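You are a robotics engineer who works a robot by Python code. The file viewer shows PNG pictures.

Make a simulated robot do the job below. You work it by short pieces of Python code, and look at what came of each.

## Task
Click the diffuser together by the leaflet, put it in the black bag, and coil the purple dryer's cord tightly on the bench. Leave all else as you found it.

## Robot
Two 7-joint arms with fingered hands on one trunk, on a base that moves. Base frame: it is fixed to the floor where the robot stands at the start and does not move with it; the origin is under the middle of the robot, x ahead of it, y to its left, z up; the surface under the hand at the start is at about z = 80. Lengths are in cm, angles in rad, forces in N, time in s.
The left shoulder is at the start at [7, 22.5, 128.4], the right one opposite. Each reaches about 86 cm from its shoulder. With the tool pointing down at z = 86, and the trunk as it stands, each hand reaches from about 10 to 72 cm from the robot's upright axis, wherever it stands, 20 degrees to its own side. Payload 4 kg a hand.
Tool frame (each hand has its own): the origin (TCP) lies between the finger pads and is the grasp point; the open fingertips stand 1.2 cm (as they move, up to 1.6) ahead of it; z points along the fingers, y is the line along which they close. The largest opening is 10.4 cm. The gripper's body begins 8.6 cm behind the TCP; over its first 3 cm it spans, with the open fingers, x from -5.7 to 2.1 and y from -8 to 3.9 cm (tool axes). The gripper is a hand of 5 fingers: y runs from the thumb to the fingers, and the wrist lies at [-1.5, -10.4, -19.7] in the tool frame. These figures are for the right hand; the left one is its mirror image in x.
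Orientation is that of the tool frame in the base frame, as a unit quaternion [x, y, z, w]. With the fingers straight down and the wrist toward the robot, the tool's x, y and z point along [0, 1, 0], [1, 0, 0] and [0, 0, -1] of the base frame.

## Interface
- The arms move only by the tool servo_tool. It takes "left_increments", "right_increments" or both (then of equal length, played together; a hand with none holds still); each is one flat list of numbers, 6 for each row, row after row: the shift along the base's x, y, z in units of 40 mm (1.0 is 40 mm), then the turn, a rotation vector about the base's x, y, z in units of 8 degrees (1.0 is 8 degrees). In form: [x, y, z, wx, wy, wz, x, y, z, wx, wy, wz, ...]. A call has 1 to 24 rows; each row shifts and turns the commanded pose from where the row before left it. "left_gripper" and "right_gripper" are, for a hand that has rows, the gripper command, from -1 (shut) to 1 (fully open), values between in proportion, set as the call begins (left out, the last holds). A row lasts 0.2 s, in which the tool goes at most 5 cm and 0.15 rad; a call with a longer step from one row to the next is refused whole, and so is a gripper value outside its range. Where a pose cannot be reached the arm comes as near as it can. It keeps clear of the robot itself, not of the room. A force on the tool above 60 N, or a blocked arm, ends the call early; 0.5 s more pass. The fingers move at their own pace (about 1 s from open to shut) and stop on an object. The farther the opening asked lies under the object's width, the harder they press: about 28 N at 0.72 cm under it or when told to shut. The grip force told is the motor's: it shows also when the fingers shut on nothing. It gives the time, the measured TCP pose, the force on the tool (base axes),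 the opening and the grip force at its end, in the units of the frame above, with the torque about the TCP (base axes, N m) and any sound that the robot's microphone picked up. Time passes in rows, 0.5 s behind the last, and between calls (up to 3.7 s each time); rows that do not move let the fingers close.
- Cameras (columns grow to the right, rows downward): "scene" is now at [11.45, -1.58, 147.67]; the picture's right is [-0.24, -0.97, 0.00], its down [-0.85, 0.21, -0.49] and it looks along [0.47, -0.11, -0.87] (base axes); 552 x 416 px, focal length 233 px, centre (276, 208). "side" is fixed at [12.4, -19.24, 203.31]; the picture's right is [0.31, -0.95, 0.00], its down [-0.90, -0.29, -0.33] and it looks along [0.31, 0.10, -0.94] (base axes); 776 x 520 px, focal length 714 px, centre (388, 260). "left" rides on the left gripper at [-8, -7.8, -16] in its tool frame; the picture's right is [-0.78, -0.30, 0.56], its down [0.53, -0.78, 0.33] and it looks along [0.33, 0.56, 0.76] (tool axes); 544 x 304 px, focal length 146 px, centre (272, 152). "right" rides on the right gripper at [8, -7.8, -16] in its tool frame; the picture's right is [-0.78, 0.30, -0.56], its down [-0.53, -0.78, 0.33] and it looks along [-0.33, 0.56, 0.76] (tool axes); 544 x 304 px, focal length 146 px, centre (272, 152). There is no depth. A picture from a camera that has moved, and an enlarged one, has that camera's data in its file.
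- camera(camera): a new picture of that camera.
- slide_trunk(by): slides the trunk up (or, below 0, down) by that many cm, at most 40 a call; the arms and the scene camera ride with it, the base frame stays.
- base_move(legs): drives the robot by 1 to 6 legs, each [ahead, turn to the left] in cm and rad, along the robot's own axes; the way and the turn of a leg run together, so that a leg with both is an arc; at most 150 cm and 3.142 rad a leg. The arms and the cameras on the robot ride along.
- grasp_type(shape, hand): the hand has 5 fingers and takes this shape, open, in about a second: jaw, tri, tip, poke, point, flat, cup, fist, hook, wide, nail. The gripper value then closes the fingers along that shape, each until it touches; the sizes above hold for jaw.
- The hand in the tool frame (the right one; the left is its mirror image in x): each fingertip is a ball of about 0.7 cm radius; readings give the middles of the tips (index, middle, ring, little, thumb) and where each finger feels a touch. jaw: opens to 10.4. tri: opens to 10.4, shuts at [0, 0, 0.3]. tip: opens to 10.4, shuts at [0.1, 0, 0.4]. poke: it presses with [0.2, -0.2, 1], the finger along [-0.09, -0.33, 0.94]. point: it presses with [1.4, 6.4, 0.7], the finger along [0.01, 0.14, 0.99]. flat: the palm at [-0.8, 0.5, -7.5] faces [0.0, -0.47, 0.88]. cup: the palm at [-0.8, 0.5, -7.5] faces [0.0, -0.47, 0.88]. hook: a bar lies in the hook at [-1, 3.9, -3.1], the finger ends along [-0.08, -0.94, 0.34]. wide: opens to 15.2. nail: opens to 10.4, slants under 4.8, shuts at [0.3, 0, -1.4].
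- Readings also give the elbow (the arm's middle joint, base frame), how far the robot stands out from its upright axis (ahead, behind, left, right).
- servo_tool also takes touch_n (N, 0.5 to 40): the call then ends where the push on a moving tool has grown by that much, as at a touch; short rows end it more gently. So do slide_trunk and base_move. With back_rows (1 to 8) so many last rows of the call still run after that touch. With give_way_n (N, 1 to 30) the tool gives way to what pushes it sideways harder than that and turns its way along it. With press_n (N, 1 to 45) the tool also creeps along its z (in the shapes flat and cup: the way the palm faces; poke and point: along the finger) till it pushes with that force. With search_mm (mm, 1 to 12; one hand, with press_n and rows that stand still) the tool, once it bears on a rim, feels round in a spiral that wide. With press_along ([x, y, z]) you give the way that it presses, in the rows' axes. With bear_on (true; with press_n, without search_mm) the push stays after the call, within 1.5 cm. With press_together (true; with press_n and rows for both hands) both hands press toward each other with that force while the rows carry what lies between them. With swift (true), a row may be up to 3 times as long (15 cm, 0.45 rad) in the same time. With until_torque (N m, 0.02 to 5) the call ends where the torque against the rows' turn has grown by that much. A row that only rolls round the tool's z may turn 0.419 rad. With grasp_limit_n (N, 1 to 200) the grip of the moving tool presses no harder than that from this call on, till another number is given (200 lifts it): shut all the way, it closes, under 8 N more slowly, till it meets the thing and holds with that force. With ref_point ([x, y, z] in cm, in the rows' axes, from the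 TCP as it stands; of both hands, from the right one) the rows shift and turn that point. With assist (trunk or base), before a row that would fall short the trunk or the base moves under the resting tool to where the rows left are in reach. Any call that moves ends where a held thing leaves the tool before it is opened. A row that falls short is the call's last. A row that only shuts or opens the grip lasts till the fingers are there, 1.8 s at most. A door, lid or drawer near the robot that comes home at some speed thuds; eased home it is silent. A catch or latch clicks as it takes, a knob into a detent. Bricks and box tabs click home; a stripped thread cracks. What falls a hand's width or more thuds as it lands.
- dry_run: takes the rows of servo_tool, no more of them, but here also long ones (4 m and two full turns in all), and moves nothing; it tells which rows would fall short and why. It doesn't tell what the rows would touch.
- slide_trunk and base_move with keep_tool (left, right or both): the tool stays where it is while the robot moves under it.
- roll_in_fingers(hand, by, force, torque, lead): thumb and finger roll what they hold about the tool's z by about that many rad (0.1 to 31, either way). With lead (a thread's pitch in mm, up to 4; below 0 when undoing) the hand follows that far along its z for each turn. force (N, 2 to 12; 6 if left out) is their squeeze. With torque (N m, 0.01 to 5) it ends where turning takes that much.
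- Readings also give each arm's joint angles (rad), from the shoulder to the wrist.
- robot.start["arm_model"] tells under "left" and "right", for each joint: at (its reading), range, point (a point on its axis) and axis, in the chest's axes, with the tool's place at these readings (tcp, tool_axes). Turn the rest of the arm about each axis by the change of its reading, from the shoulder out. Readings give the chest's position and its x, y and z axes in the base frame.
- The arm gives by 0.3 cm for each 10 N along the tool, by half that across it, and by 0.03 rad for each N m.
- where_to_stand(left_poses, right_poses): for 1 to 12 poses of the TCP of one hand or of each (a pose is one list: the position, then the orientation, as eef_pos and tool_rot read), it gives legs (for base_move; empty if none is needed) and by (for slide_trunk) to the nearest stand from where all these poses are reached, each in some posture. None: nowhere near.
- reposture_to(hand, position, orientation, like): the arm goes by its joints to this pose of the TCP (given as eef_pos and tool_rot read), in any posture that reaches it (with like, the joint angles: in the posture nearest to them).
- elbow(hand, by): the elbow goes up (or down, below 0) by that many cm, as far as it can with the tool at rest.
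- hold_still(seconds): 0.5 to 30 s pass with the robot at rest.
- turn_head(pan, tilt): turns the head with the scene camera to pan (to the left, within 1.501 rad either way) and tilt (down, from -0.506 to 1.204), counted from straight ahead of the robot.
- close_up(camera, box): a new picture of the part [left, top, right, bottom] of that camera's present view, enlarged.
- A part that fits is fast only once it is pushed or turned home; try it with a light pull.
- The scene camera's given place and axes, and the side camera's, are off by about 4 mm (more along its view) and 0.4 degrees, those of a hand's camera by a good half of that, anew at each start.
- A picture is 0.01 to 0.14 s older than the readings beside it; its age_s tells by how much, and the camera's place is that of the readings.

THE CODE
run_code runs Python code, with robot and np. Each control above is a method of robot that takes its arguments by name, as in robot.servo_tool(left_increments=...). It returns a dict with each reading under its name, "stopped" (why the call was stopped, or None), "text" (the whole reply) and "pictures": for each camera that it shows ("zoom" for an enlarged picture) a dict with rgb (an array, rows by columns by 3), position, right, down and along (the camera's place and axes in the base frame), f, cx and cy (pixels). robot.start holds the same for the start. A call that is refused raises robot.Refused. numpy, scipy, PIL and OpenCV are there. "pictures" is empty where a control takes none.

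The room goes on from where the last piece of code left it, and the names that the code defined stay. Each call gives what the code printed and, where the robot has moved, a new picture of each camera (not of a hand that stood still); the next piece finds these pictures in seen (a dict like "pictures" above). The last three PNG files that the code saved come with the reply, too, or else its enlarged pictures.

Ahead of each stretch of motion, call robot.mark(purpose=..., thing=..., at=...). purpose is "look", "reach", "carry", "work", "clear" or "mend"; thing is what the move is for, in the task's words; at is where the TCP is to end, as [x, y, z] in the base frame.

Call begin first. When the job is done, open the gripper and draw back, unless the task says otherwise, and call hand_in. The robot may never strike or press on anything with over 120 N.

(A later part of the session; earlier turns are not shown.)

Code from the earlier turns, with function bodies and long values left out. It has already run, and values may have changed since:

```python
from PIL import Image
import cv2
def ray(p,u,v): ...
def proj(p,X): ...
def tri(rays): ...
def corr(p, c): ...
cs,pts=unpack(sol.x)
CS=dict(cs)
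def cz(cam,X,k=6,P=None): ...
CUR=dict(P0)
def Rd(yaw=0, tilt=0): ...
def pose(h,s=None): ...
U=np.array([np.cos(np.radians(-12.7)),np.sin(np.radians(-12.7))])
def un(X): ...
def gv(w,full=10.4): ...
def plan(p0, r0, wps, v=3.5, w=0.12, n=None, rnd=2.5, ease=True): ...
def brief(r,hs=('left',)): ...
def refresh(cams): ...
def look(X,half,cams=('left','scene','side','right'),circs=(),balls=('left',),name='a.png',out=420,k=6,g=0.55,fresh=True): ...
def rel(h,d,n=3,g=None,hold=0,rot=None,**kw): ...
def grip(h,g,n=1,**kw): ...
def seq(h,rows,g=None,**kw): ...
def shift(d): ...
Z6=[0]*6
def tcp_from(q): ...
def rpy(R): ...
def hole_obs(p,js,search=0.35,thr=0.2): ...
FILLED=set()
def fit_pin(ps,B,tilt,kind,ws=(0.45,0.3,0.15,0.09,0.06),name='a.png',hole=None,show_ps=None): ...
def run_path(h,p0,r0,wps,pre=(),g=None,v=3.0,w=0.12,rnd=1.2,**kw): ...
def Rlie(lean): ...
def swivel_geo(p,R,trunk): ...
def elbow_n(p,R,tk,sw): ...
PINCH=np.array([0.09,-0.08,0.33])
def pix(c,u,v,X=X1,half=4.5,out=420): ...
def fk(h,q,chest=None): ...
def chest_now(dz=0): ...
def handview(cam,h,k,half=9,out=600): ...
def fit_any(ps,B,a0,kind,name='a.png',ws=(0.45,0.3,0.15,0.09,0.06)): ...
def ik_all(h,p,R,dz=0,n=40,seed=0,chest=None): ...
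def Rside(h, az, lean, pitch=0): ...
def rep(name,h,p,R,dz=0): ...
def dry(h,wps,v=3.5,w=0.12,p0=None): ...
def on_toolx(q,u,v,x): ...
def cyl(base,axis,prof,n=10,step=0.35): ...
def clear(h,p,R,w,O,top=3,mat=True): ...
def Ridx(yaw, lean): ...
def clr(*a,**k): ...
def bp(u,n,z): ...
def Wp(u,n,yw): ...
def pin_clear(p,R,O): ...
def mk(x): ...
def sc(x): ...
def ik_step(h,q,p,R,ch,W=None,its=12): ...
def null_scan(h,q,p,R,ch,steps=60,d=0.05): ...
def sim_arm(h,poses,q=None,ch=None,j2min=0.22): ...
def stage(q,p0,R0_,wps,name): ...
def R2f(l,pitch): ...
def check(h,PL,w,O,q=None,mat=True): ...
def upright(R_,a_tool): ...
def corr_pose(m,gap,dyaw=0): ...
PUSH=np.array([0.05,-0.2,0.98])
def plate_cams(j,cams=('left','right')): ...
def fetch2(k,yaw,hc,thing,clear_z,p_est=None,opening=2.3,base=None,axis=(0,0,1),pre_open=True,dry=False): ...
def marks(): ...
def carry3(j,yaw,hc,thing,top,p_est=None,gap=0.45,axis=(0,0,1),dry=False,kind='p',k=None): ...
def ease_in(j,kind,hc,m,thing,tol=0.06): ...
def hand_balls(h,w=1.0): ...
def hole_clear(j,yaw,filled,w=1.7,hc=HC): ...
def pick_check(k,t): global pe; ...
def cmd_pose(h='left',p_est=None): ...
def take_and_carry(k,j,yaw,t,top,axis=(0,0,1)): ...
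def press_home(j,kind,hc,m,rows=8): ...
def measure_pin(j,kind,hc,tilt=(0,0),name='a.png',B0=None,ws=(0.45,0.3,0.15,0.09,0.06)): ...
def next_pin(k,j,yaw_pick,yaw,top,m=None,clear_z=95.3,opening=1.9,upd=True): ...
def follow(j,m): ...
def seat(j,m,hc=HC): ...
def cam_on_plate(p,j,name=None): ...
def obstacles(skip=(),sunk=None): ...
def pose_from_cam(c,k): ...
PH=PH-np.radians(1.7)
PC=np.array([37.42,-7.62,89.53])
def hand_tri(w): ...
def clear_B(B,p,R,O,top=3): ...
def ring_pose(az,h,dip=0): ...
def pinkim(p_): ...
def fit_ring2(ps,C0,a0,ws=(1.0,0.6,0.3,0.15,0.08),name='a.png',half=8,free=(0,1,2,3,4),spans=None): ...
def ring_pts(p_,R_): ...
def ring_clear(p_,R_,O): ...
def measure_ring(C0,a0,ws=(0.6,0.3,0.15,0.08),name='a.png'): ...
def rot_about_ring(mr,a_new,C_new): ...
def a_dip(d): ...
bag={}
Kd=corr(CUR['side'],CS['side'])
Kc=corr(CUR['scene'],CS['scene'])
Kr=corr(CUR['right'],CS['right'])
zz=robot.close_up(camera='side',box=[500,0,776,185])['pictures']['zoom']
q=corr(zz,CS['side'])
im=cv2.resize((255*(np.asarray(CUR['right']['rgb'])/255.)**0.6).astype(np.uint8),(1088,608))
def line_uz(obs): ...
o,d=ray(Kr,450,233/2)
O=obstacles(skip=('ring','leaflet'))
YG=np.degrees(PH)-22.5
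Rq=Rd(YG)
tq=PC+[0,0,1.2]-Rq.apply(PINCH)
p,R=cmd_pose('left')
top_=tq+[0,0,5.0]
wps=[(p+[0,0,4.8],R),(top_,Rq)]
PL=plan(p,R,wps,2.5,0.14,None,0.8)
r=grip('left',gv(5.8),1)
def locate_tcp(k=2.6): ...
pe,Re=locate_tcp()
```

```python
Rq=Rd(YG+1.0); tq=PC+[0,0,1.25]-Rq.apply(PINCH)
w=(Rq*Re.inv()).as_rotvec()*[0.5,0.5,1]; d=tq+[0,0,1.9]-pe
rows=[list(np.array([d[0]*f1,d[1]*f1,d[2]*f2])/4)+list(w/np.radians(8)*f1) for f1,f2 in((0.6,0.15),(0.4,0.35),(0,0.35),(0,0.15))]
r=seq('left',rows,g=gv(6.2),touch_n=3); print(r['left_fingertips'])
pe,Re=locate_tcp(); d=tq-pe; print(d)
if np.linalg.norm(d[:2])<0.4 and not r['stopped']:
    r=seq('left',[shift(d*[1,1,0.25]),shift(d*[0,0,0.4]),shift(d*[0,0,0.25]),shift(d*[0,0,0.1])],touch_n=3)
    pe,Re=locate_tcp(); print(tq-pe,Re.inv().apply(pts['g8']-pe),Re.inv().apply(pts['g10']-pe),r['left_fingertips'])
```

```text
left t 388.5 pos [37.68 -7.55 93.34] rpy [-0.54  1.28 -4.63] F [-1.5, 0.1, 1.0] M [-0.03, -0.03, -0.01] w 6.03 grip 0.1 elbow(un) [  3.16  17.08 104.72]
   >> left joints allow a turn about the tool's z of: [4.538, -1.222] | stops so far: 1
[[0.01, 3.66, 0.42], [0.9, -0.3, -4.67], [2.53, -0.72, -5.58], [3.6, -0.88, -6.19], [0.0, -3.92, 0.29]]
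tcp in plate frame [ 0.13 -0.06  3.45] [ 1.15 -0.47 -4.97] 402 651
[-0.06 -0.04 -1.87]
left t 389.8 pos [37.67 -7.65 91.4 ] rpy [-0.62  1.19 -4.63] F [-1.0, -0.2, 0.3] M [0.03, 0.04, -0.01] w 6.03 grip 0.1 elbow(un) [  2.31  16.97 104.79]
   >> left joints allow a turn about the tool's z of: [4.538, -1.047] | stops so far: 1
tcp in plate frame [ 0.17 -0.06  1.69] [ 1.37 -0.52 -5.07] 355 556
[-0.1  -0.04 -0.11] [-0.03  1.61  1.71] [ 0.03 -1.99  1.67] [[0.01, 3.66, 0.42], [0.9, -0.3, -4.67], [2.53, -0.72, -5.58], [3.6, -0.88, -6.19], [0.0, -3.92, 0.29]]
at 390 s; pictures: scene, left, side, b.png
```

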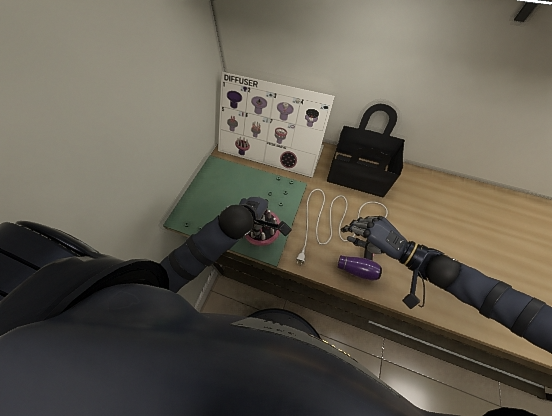

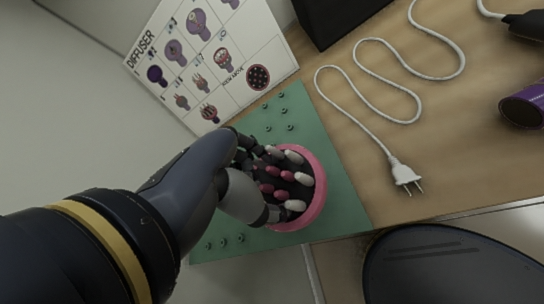

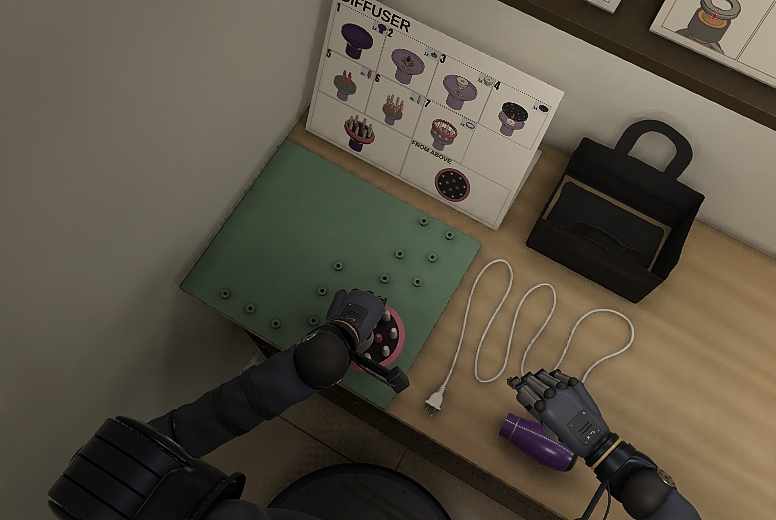

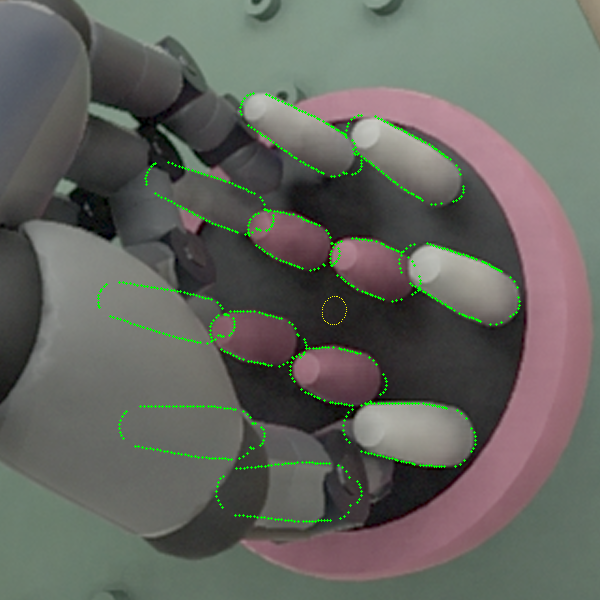

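```python
r=seq('left',[shift([-0.1,-0.08,-0.2]),Z6,Z6,Z6],g=-1,grasp_limit_n=12); print(r['left_fingertips'])
if 'left_touch' in r and r['left_gripper_width']>3.5:
    robot.mark(purpose='carry',thing='diffuser',at=list(map(float,bp(78,-25,90.5))))
    r=seq('left',[shift([0,0,0.3]),shift([0,0,0.5]),shift([0,0,0.5]),shift([0,0,0.3]),Z6,Z6]); print(r['left_fingertips'])
    Z=look(PC+[0,0,-1],9,cams=('left','right'),name='a.png',k=3,out=600,balls=())
```

```text
left t 391.0 pos [37.45 -7.72 91.3 ] rpy [-0.53  1.11 -4.63] F [1.0, -0.4, 0.9] M [0.03, -0.02, 0.01] w 4.19 grip 12.0 elbow(un) [  2.71  17.2  104.94]
   >> left_mean force: [0.11, -0.06, 1.26] | left_touch: [[0.03, 2.25, 0.5], [0.74, 3.5, -2.75], -, -, [-0.07, -2.27, 0.43]] | right_mean force: [0.14, 0.02, 0.02] | left joints allow a turn about the tool's z of: [4.538, -1.047] | stops so far: 1
[[0.09, 2.67, 0.39], [0.92, -0.24, -4.78], [2.53, -0.72, -5.58], [3.6, -0.88, -6.19], [-0.07, -2.87, 0.36]]
left t 392.8 pos [37.52 -7.72 92.7 ] rpy [-0.62  1.35 -4.63] F [0.6, 0.0, -1.4] M [-0.01, -0.01, -0.04] w 2.75 grip 5.1 elbow(un) [  3.04  16.84 104.6 ]
   >> left_mean force: [-0.56, 0.09, -1.75] | left_touch: [[0.02, 1.59, 0.62], -, -, -, [0.03, -1.83, 0.62]] | right_mean force: [0.18, -0.16, -0.17] | left joints allow a turn about the tool's z of: [4.538, -1.222] | stops so far: 1
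[[-0.01, 1.99, 0.37], [0.9, -0.17, -5.93], [2.47, -0.41, -6.6], [3.7, -0.64, -7.09], [0.0, -2.34, 0.28]]
at 393 s; pictures: scene, left, side, a.png
```

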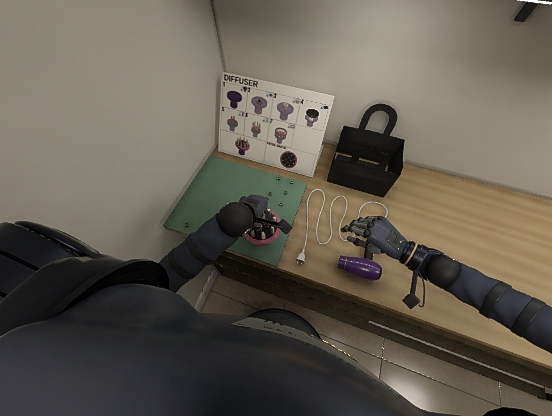

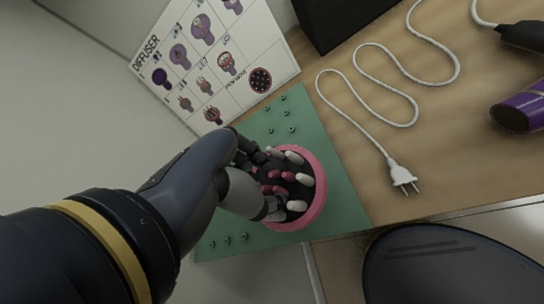

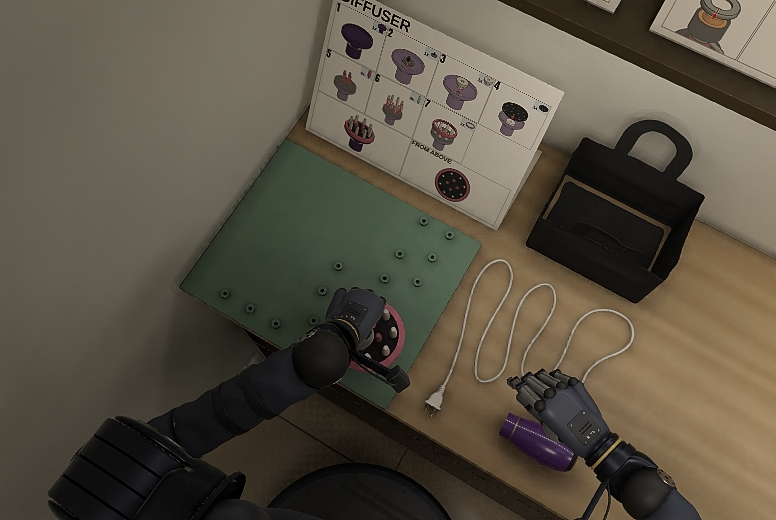

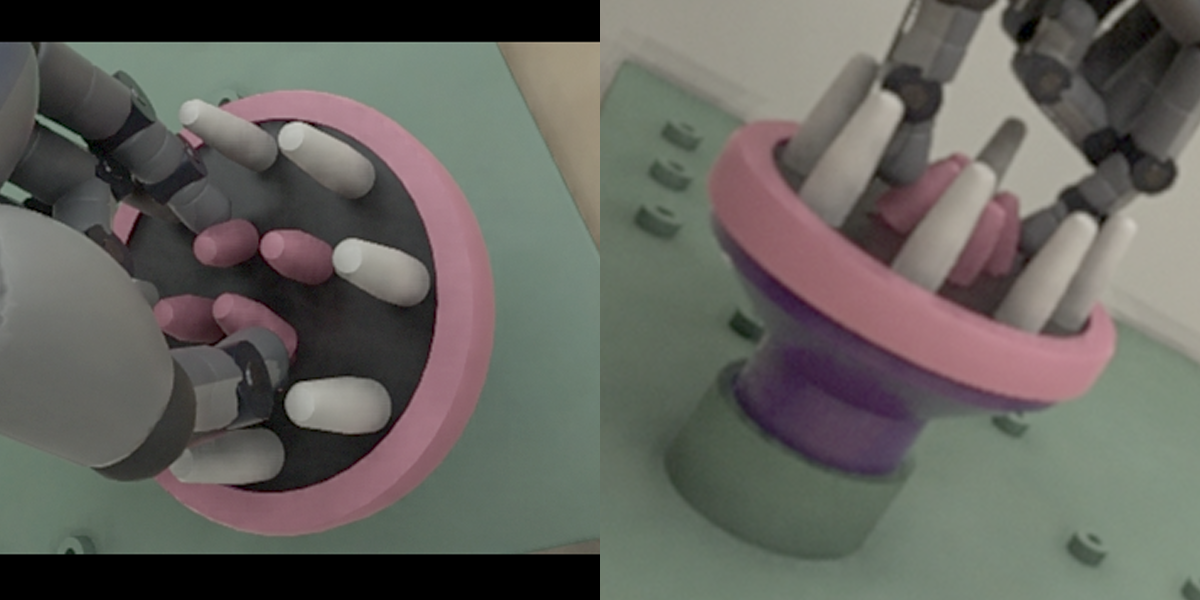

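```python
robot.mark(purpose='mend',thing='diffuser: two pink pins tipped',at=list(map(float,pose('left')[0]-[0,0,1.2])))
r=seq('left',[shift([0,0,-0.3])]*5,touch_n=2.5)
r=grip('left',gv(5.9),2); print(r['left_fingertips'])
Z=look(PC+[0,0,1],6,cams=('left','right'),name='a.png',k=4,out=700,balls=())
```

```text
left t 394.9 pos [37.5  -7.72 91.65] rpy [-0.46  1.2  -4.79] F [0.3, -1.1, 1.4] M [0.0, 0.03, 0.0] w 3.09 grip 6.9 elbow(un) [  2.29  16.9  104.59]
   >> left_touch: [[0.13, 1.69, 0.46], -, -, -, [-0.05, -1.94, 0.46]] | left joints allow a turn about the tool's z of: [4.538, -1.047] | stops so far: 1 | stopped in row 5 (left hand): the force on the tool changed by as much as was asked; the commanded pose now lies on the row's line, as far along as the tool got
   STOPPED: stopped in row 5 (left hand): the force on the tool changed by as much as was asked; the commanded pose now lies on the row's line, as far along as the tool got
left t 396.5 pos [37.61 -7.78 91.6 ] rpy [-0.46  1.2  -4.79] F [-0.4, -0.1, -0.3] M [0.02, 0.0, -0.01] w 5.92 grip 0.1 elbow(un) [  2.55  16.98 104.53]
   >> left_mean force: [0.43, -0.07, 0.48] | right_mean force: [-0.1, -0.06, 0.14] | left joints allow a turn about the tool's z of: [4.538, -1.047] | stops so far: 1
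[[-0.01, 3.67, 0.35], [0.84, -0.35, -4.7], [2.51, -0.72, -5.61], [3.65, -0.84, -6.16], [0.03, -3.84, 0.3]]
at 397 s; pictures: scene, left, side, a.png
```

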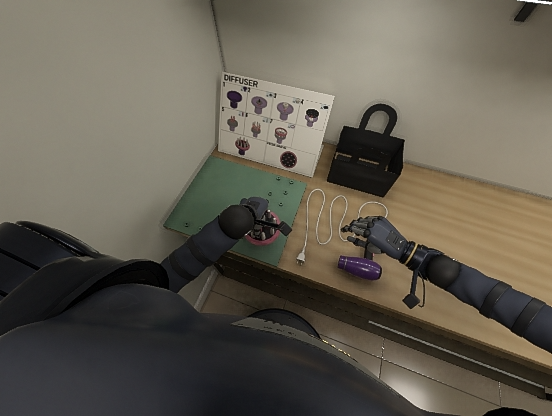

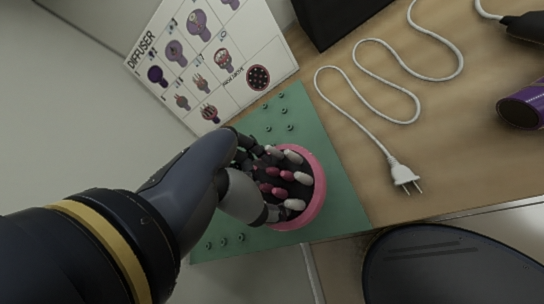

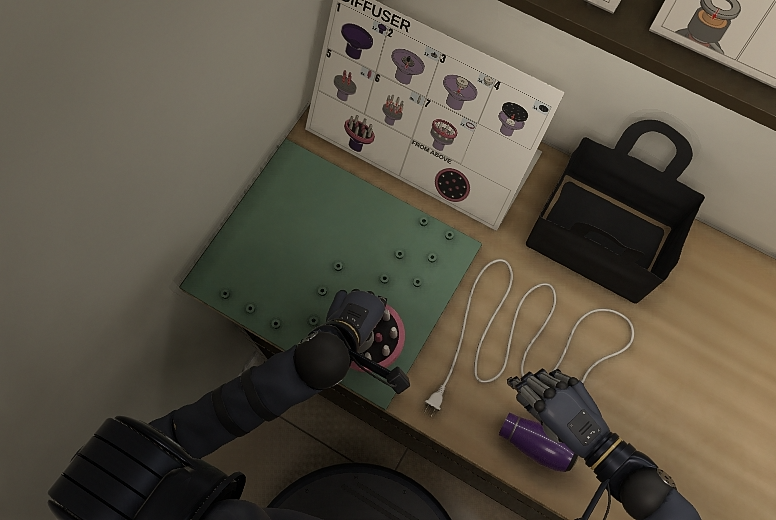

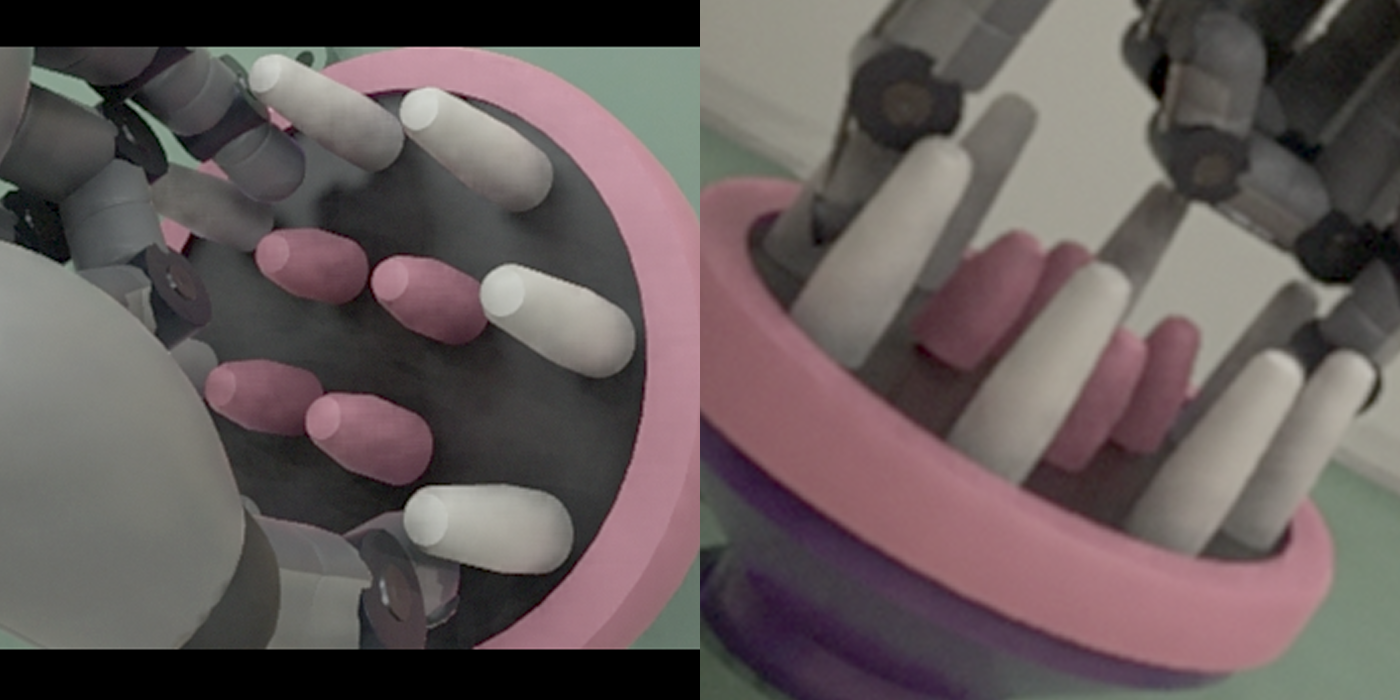

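```python
FILLED-={8,10}
_ho=hole_obs
def hole_obs(p,js,search=0.35,thr=0.2): return []
def all_pins(js,name='a.png',kl=3.0):
    refresh(['left','right']); ims=[]
    pw=cz('left',PC+[0,0,1],kl); xl,n1,n2=cam_on_plate(pw,-1); pw2=cz('right',PC+[0,0,1.5],5.5); xr,m1,m2=cam_on_plate(pw2,-1); print(n1,n2,m1,m2)
    pe,Re=tcp_from(corr(pw,xl)); out={}
    for j in js:
        H=pts['g%d'%j]; kind='p' if j>7 else 'w'; ps=[corr(cz('left',H+[0,0,1.5],6),xl),corr(cz('right',H+[0,0,1.5],6),xr)]
        tl=T0.get(j,(0,0)); B,a,inl=fit_pin(ps,H+[0,0,0.1*(j in T0)],tl,kind,name='t.png',hole=H,ws=(0.2,0.12,0.08,0.06)); ims.append(np.array(Image.open('t.png'))); out[j]=(B,a)
        print(j,B-H,np.degrees(a[:2]),inl)
    Image.fromarray(np.vstack(ims)).save(name); return pe,Re,out
T0={8:(-0.15,0.02),10:(0.15,-0.02)}
pe,Re,PP=all_pins([8,10])
print(pe-PC)
```

```text
273 476 255 433
8 [-0.05 -0.01  0.15] [-6.13  0.28] [48, 27]
10 [ 0.08 -0.05  0.24] [ 5.85 -0.18] [49, 38]
[ 0.05 -0.14  1.84]
at 397 s; pictures: t.png, a.png
```

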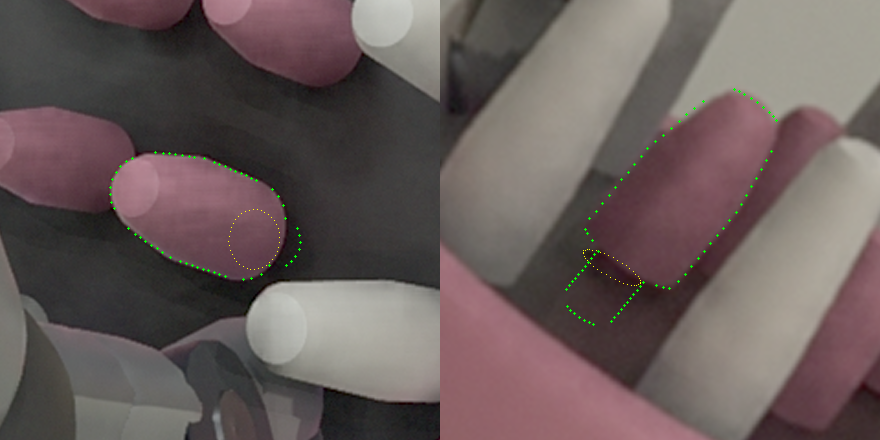

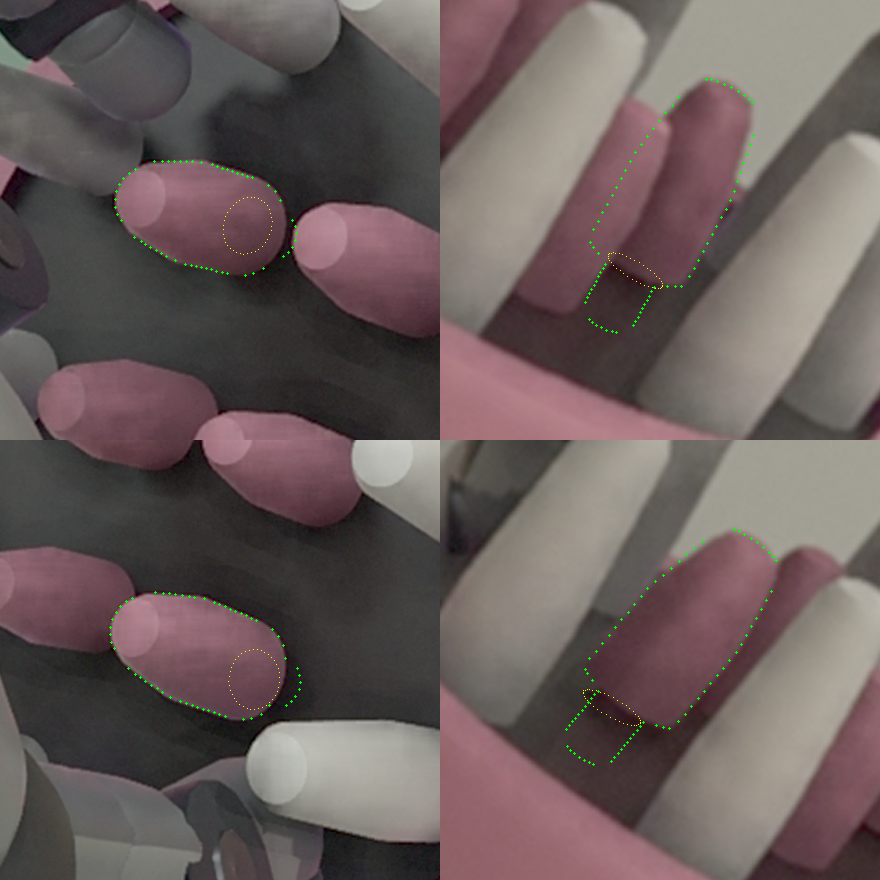

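```python
R=pose('left')[1]
def top_of(j): B,a=PP[j]; return (B+2.31*a)*0.5+0.5*(pts['g%d'%j]+[0,0,2.31+(B-pts['g%d'%j])[2]])
t8=top_of(8)+[0,0,0.55]-Re.apply(PUSH); t10=top_of(10)+[0,0,0.55]-Re.apply(PUSH); print(t8-pe,t10-pe)
robot.mark(purpose='mend',thing='press two pink pins home again',at=list(map(float,t8-[0,0,0.7])))
dz=t8[2]-pe[2]+0.2
r=seq('left',[shift([0,0,dz*0.3]),shift([0,0,dz*0.45]),shift([0,0,dz*0.25])])
d=t8-(pe+[0,0,dz])
r=seq('left',[Z6,Z6,shift(d*0.35),shift(d*0.45),shift(d*0.2),Z6],g=-1,grasp_limit_n=8); print(r['left_fingertips'])
pe,Re,PP=all_pins([8,10]); print(Re.inv().apply(top_of(8)-pe))
```

```text
[ 1.79 -0.11  2.14] [-1.48  0.23  2.24]
left t 397.4 pos [37.35 -7.71 94.01] rpy [-0.46  1.2  -4.79] F [0.0, -0.4, -0.1] M [-0.02, 0.01, 0.0] w 5.96 grip 0.0 elbow(un) [  2.91  16.86 104.85]
   >> left joints allow a turn about the tool's z of: [4.538, -1.222] | stops so far: 1
left t 401.1 pos [39.38 -7.87 93.87] rpy [-0.46  1.2  -4.79] F [0.3, -0.1, -1.1] M [0.02, 0.02, 0.0] w 0.0 grip 7.9 elbow(un) [  4.38  16.74 104.52]
   >> left joints allow a turn about the tool's z of: [4.363, -1.222] | stops so far: 1
[[-0.21, 0.33, 0.35], [0.9, -0.27, -5.6], [2.52, -0.6, -6.3], [3.6, -0.62, -6.86], [0.06, -0.59, 0.3]]
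355 590 286 445
8 [-0.03  0.03  0.15] [-7.27 -0.07] [39, 27]
10 [0.1  0.02 0.23] [ 5.2  -1.42] [47, 38]
[ 0.08 -0.07  1.64]
at 401 s; pictures: scene, left, side, t.png, a.png
```

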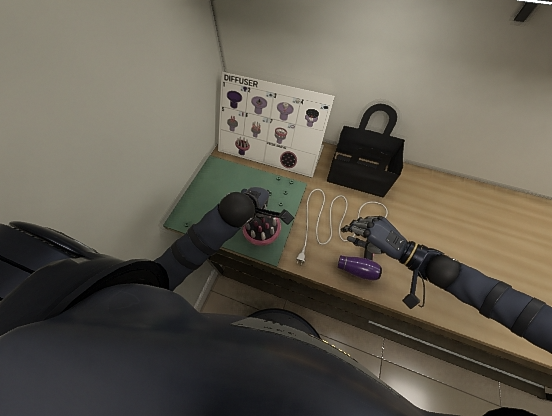

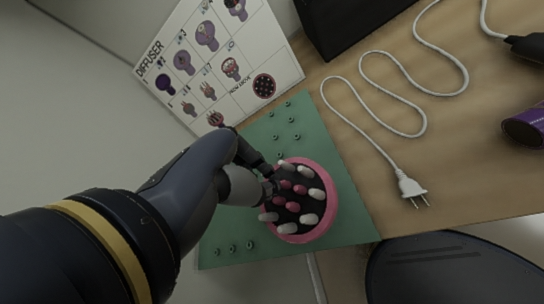

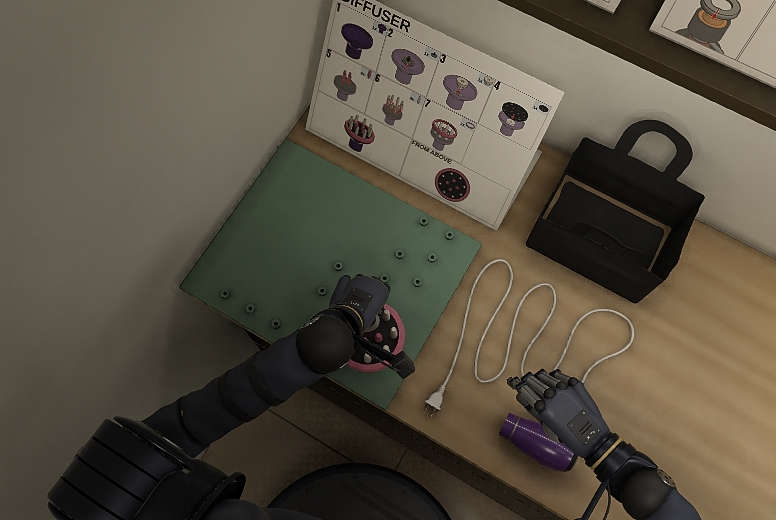

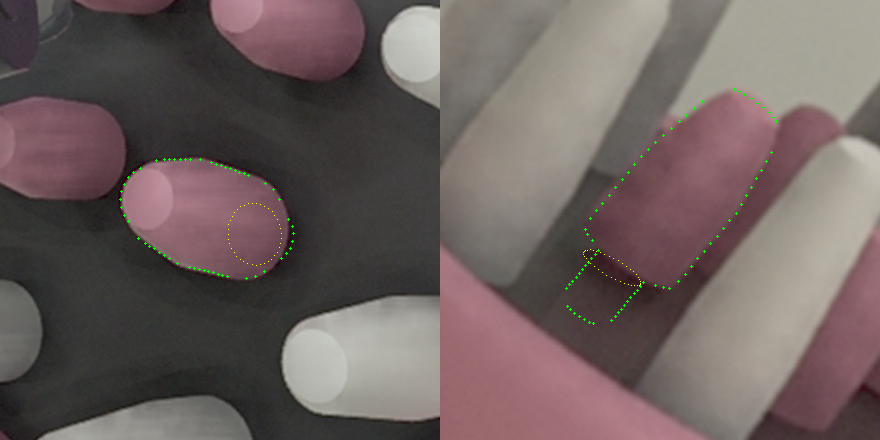

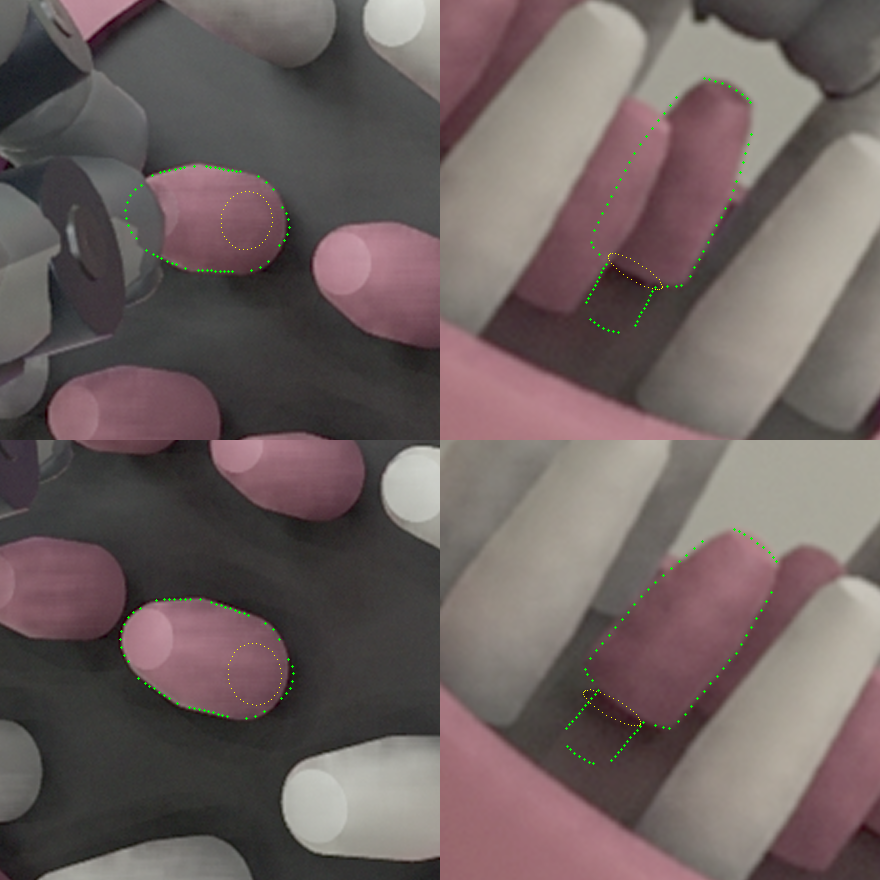

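```python
yd=pose('left')[1].apply([0,1,0])*[1,1,0]
r=seq('left',[shift([0,0,-0.35]),shift([0,0,-0.22]),shift(yd*0.06),shift(yd*0.06)]+[Z6]*5,press_n=11,press_along=[0,0,-1])
s8='snap' in r['text']
if s8:
    FILLED.add(8); pe,Re,PP=all_pins([10])
    F=r['left_wrist_force'][2]; pc_=pe-[0,0,0.05*F]; t10=top_of(10)+[0,0,0.45]-Re.apply(PUSH); d=t10-pc_; print(d)
    r=seq('left',[shift([0,0,d[2]*0.55]),shift([d[0]*0.1,d[1]*0.1,d[2]*0.45+0.2]),shift(d*[0.4,0.4,0]),shift(d*[0.35,0.35,0]),shift(d*[0.15,0.15,0]+[0,0,-0.2])])
    pe,Re,PP=all_pins([10]); print(Re.inv().apply(top_of(10)-pe))
```

```text
left t 403.4 pos [39.59 -7.8  92.62] rpy [-0.85  0.94 -4.63] F [0.4, 0.3, 11.9] M [0.03, 0.01, 0.03] w 0.0 grip 5.0 elbow(un) [  4.36  16.64 104.47]
   >> left_mean force: [0.29, 0.15, 10.75] | left_touch: [-, -, -, -, [0.02, -0.22, 0.58]] | right_mean force: [-0.11, -0.02, -0.14] | left joints allow a turn about the tool's z of: [4.363, -1.047] | stops so far: 1
at 403 s; pictures: scene, left, side
```

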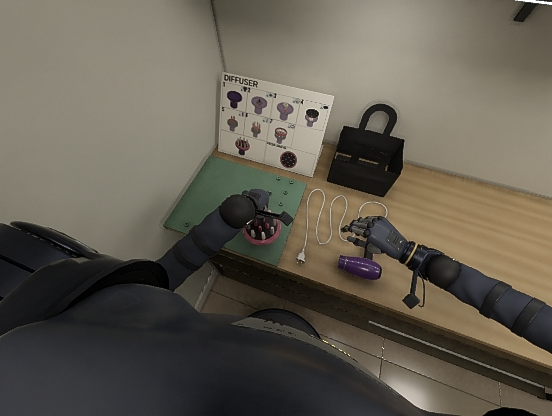

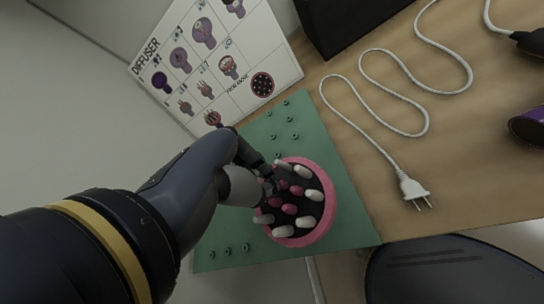

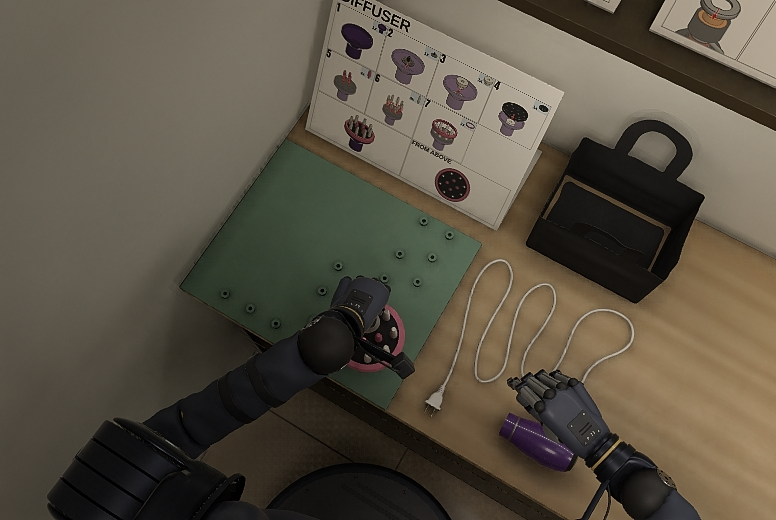

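```python
T0={10:(0.1,-0.02)}
pe,Re,PP=all_pins([8,10]); print(pe-PC,Re.inv().apply(top_of(8)-pe))
```

```text
400 583 272 429
8 [ 0.05  0.11 -0.13] [-3.55 -7.13] [34, 29]
10 [0.08 0.05 0.24] [ 4.06 -2.22] [41, 36]
[ 1.95 -0.35  3.04] [ 0.05 -0.2   0.87]
at 403 s; pictures: t.png, a.png
```

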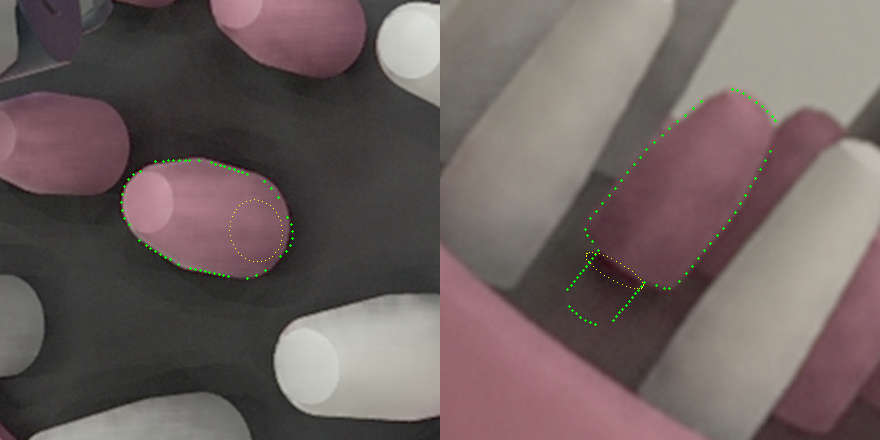

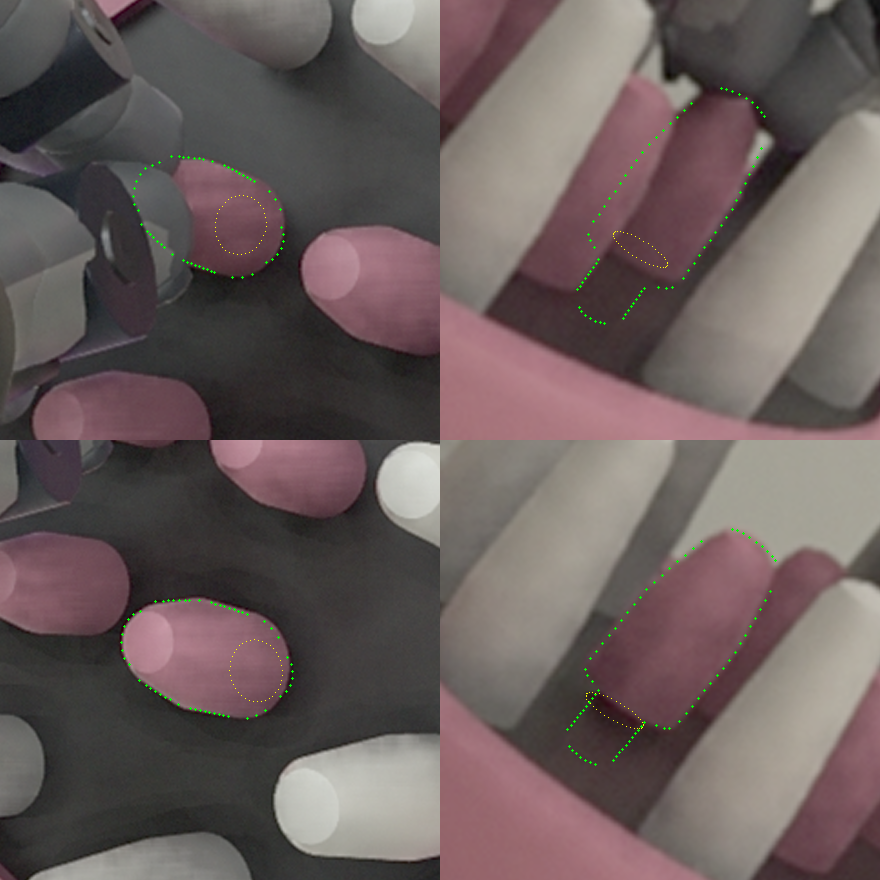

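```python
pc_=pe-[0,0,0.05*11]; t10=top_of(10)+[0,0,0.45]-Re.apply(PUSH); d=t10-pc_; print(d)
r=seq('left',[shift([0,0,d[2]*0.55]),shift([d[0]*0.1,d[1]*0.1,d[2]*0.45+0.2]),shift(d*[0.4,0.4,0]),shift(d*[0.35,0.35,0]),shift(d*[0.15,0.15,0]+[0,0,-0.2])])
pe,Re,PP=all_pins([8,10]); print(Re.inv().apply(top_of(10)-pe))
```

```text
[-3.41  0.44  1.49]
left t 404.9 pos [35.93 -7.51 93.71] rpy [-0.95  1.34 -4.72] F [-0.8, -0.3, 1.1] M [-0.05, -0.03, 0.01] w 0.0 grip 8.3 elbow(un) [  1.43  17.1  104.74]
   >> left joints allow a turn about the tool's z of: [4.887, -1.047] | stops so far: 1
305 529 249 426
8 [ 0.08  0.12 -0.1 ] [3.23 5.53] [22, 33]
10 [0.04 0.05 0.21] [8.32 1.65] [19, 37]
[ 0.09 -0.06  1.38]
at 406 s; pictures: scene, left, side, t.png, a.png
```

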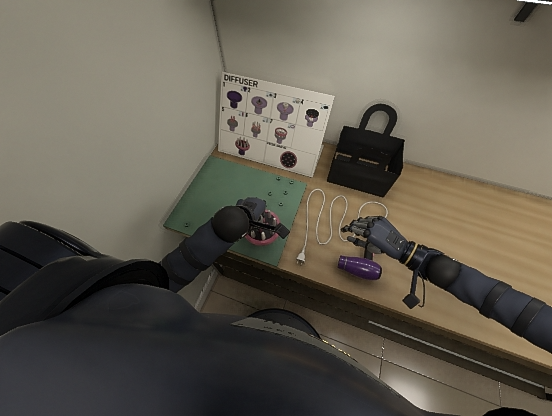

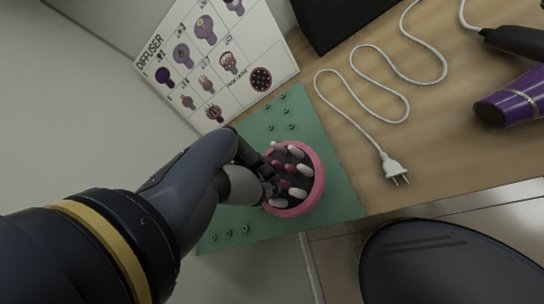

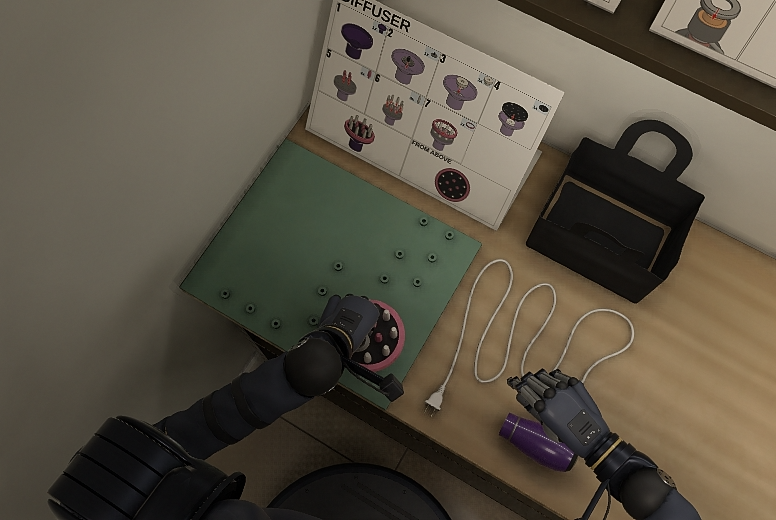

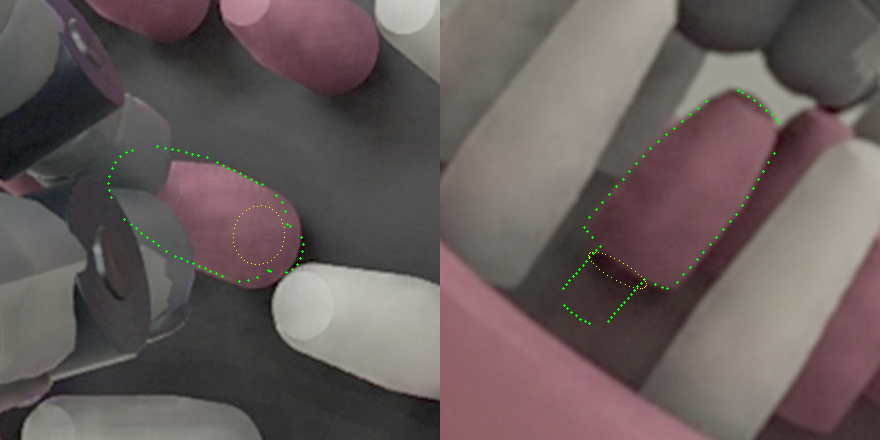

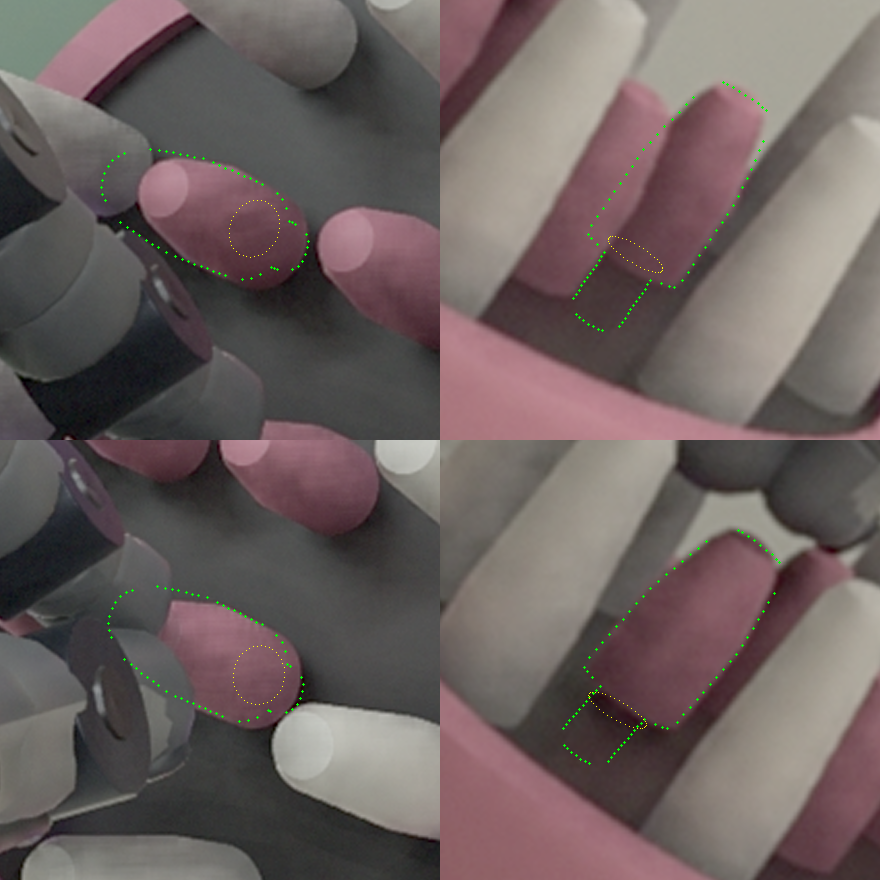

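```python
import inspect
p,R=pose('left'); print(p)
robot.mark(purpose='mend',thing='pink pin of the diffuser',at=list(p+[0,0,-0.6]))
r=rel('left',[0,0,-0.35],n=2,touch_n=5)
r=seq('left',[[0]*6]*10,press_n=11,press_along=[0,0,-1])
print(r['text'])
```

```text
[35.93 -7.51 93.71]
left t 407.3 pos [36.12 -7.43 93.18] rpy [-0.95  1.5  -4.72] F [0.0, -0.4, 0.6] M [0.01, 0.01, 0.02] w 0.0 grip 7.9 elbow(un) [  1.43  17.1  104.74]
   >> left joints allow a turn about the tool's z of: [4.887, -1.047] | stops so far: 1
left t 409.6 pos [36.18 -7.4  92.81] rpy [-1.18  1.09 -4.79] F [1.3, -0.5, 9.8] M [-0.03, 0.07, -0.02] w 0.0 grip 5.1 elbow(un) [  0.86  17.03 104.98]
   >> left_mean force: [0.0, 0.55, 8.31] | left_touch: [[-0.14, -0.23, 0.61], -, -, -, -] | right_mean force: [0.1, -0.06, 0.06] | left joints allow a turn about the tool's z of: [4.887, -1.047] | stops so far: 1
time_s: 409.6
left_eef_pos: [36.18, -7.4, 92.81]
left_tool_rot: [0.736, 0.677, -0.014, 0.0]
left_wrist_force: [1.3, -0.5, 9.8]
left_mean force: [0.0, 0.55, 8.31]
left_moment: [-0.03, 0.07, -0.02]
left_gripper_width: 0.0
left_finger_force: 5.1
left_shape: tip
left_fingertips: [[-0.23, 0.08, 0.23], [0.85, -0.36, -5.39], [2.49, -0.65, -6.16], [3.59, -0.73, -6.71], [0.12, -0.94, 0.45]]
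left_touch: [[-0.14, -0.23, 0.61], -, -, -, -]
left_joint angles: [-0.227, 0.386, -0.401, 2.262, -0.122, -1.382, 0.696]
left_elbow: [4.58, 16.42, 104.98]
right_eef_pos: [34.82, -32.21, 96.9]
right_tool_rot: [0.237, 0.893, 0.369, 0.1]
right_wrist_force: [-0.6, 0.8, 0.2]
right_mean force: [0.1, -0.06, 0.06]
right_moment: [0.02, 0.02, 0.03]
right_gripper_width: 2.18
right_finger_force: 0.1
right_shape: tip
right_fingertips: [[-0.02, 1.8, 0.43], [-0.75, -0.39, -4.67], [-2.49, -0.72, -5.42], [-3.6, -0.78, -6.17], [0.01, -1.81, 0.32]]
right_joint angles: [0.724, 0.956, -1.534, 1.754, 0.216, 0.471, 0.59]
right_elbow: [5.31, -68.34, 120.09]
left joints allow a turn about the tool's z of: [4.887, -1.047]
trunk travel left (down, up): [-84.9, 9.1]
robot x, y, heading: [-4.51, -16.52, -0.22]
stands out: [46.6, 27.0, 41.3, 55.2]
chest position: [-4.46, -16.58, 135.38]
chest axes: [[0.9761, -0.2175, 0.0006], [0.2175, 0.9761, 0.0004], [-0.0007, -0.0002, 1.0]]
head pan, tilt: [0.351, 1.051]
stops so far: 1
at 410 s; pictures: scene, left, side
```

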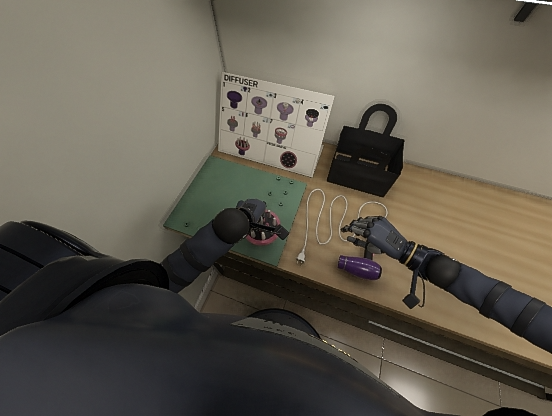

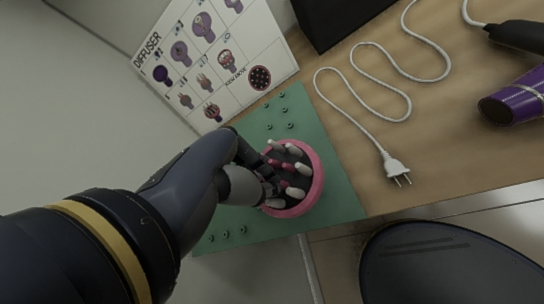

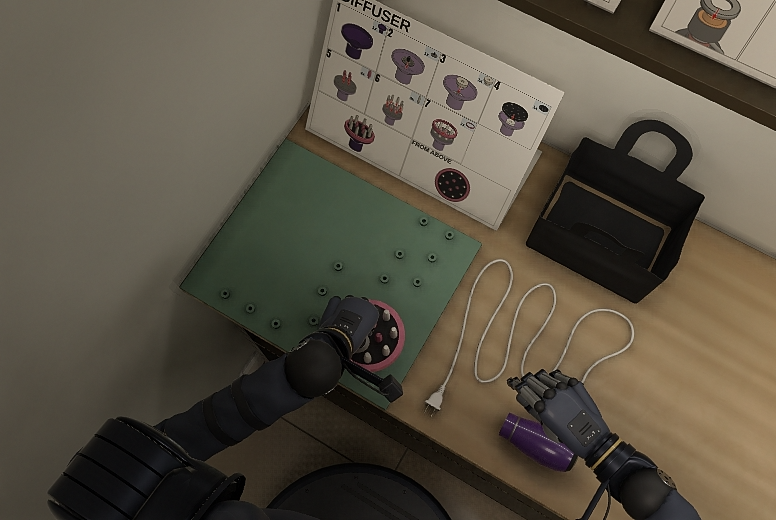

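```python
H=pts['g10']; print(H, pts['g8'])
Z=look(H+[0,0,1.5],3.5,cams=('left','right'),out=700)
```

```text
[35.63 -7.43 89.53] [39.21 -7.81 89.53]
at 410 s; pictures: a.png
```

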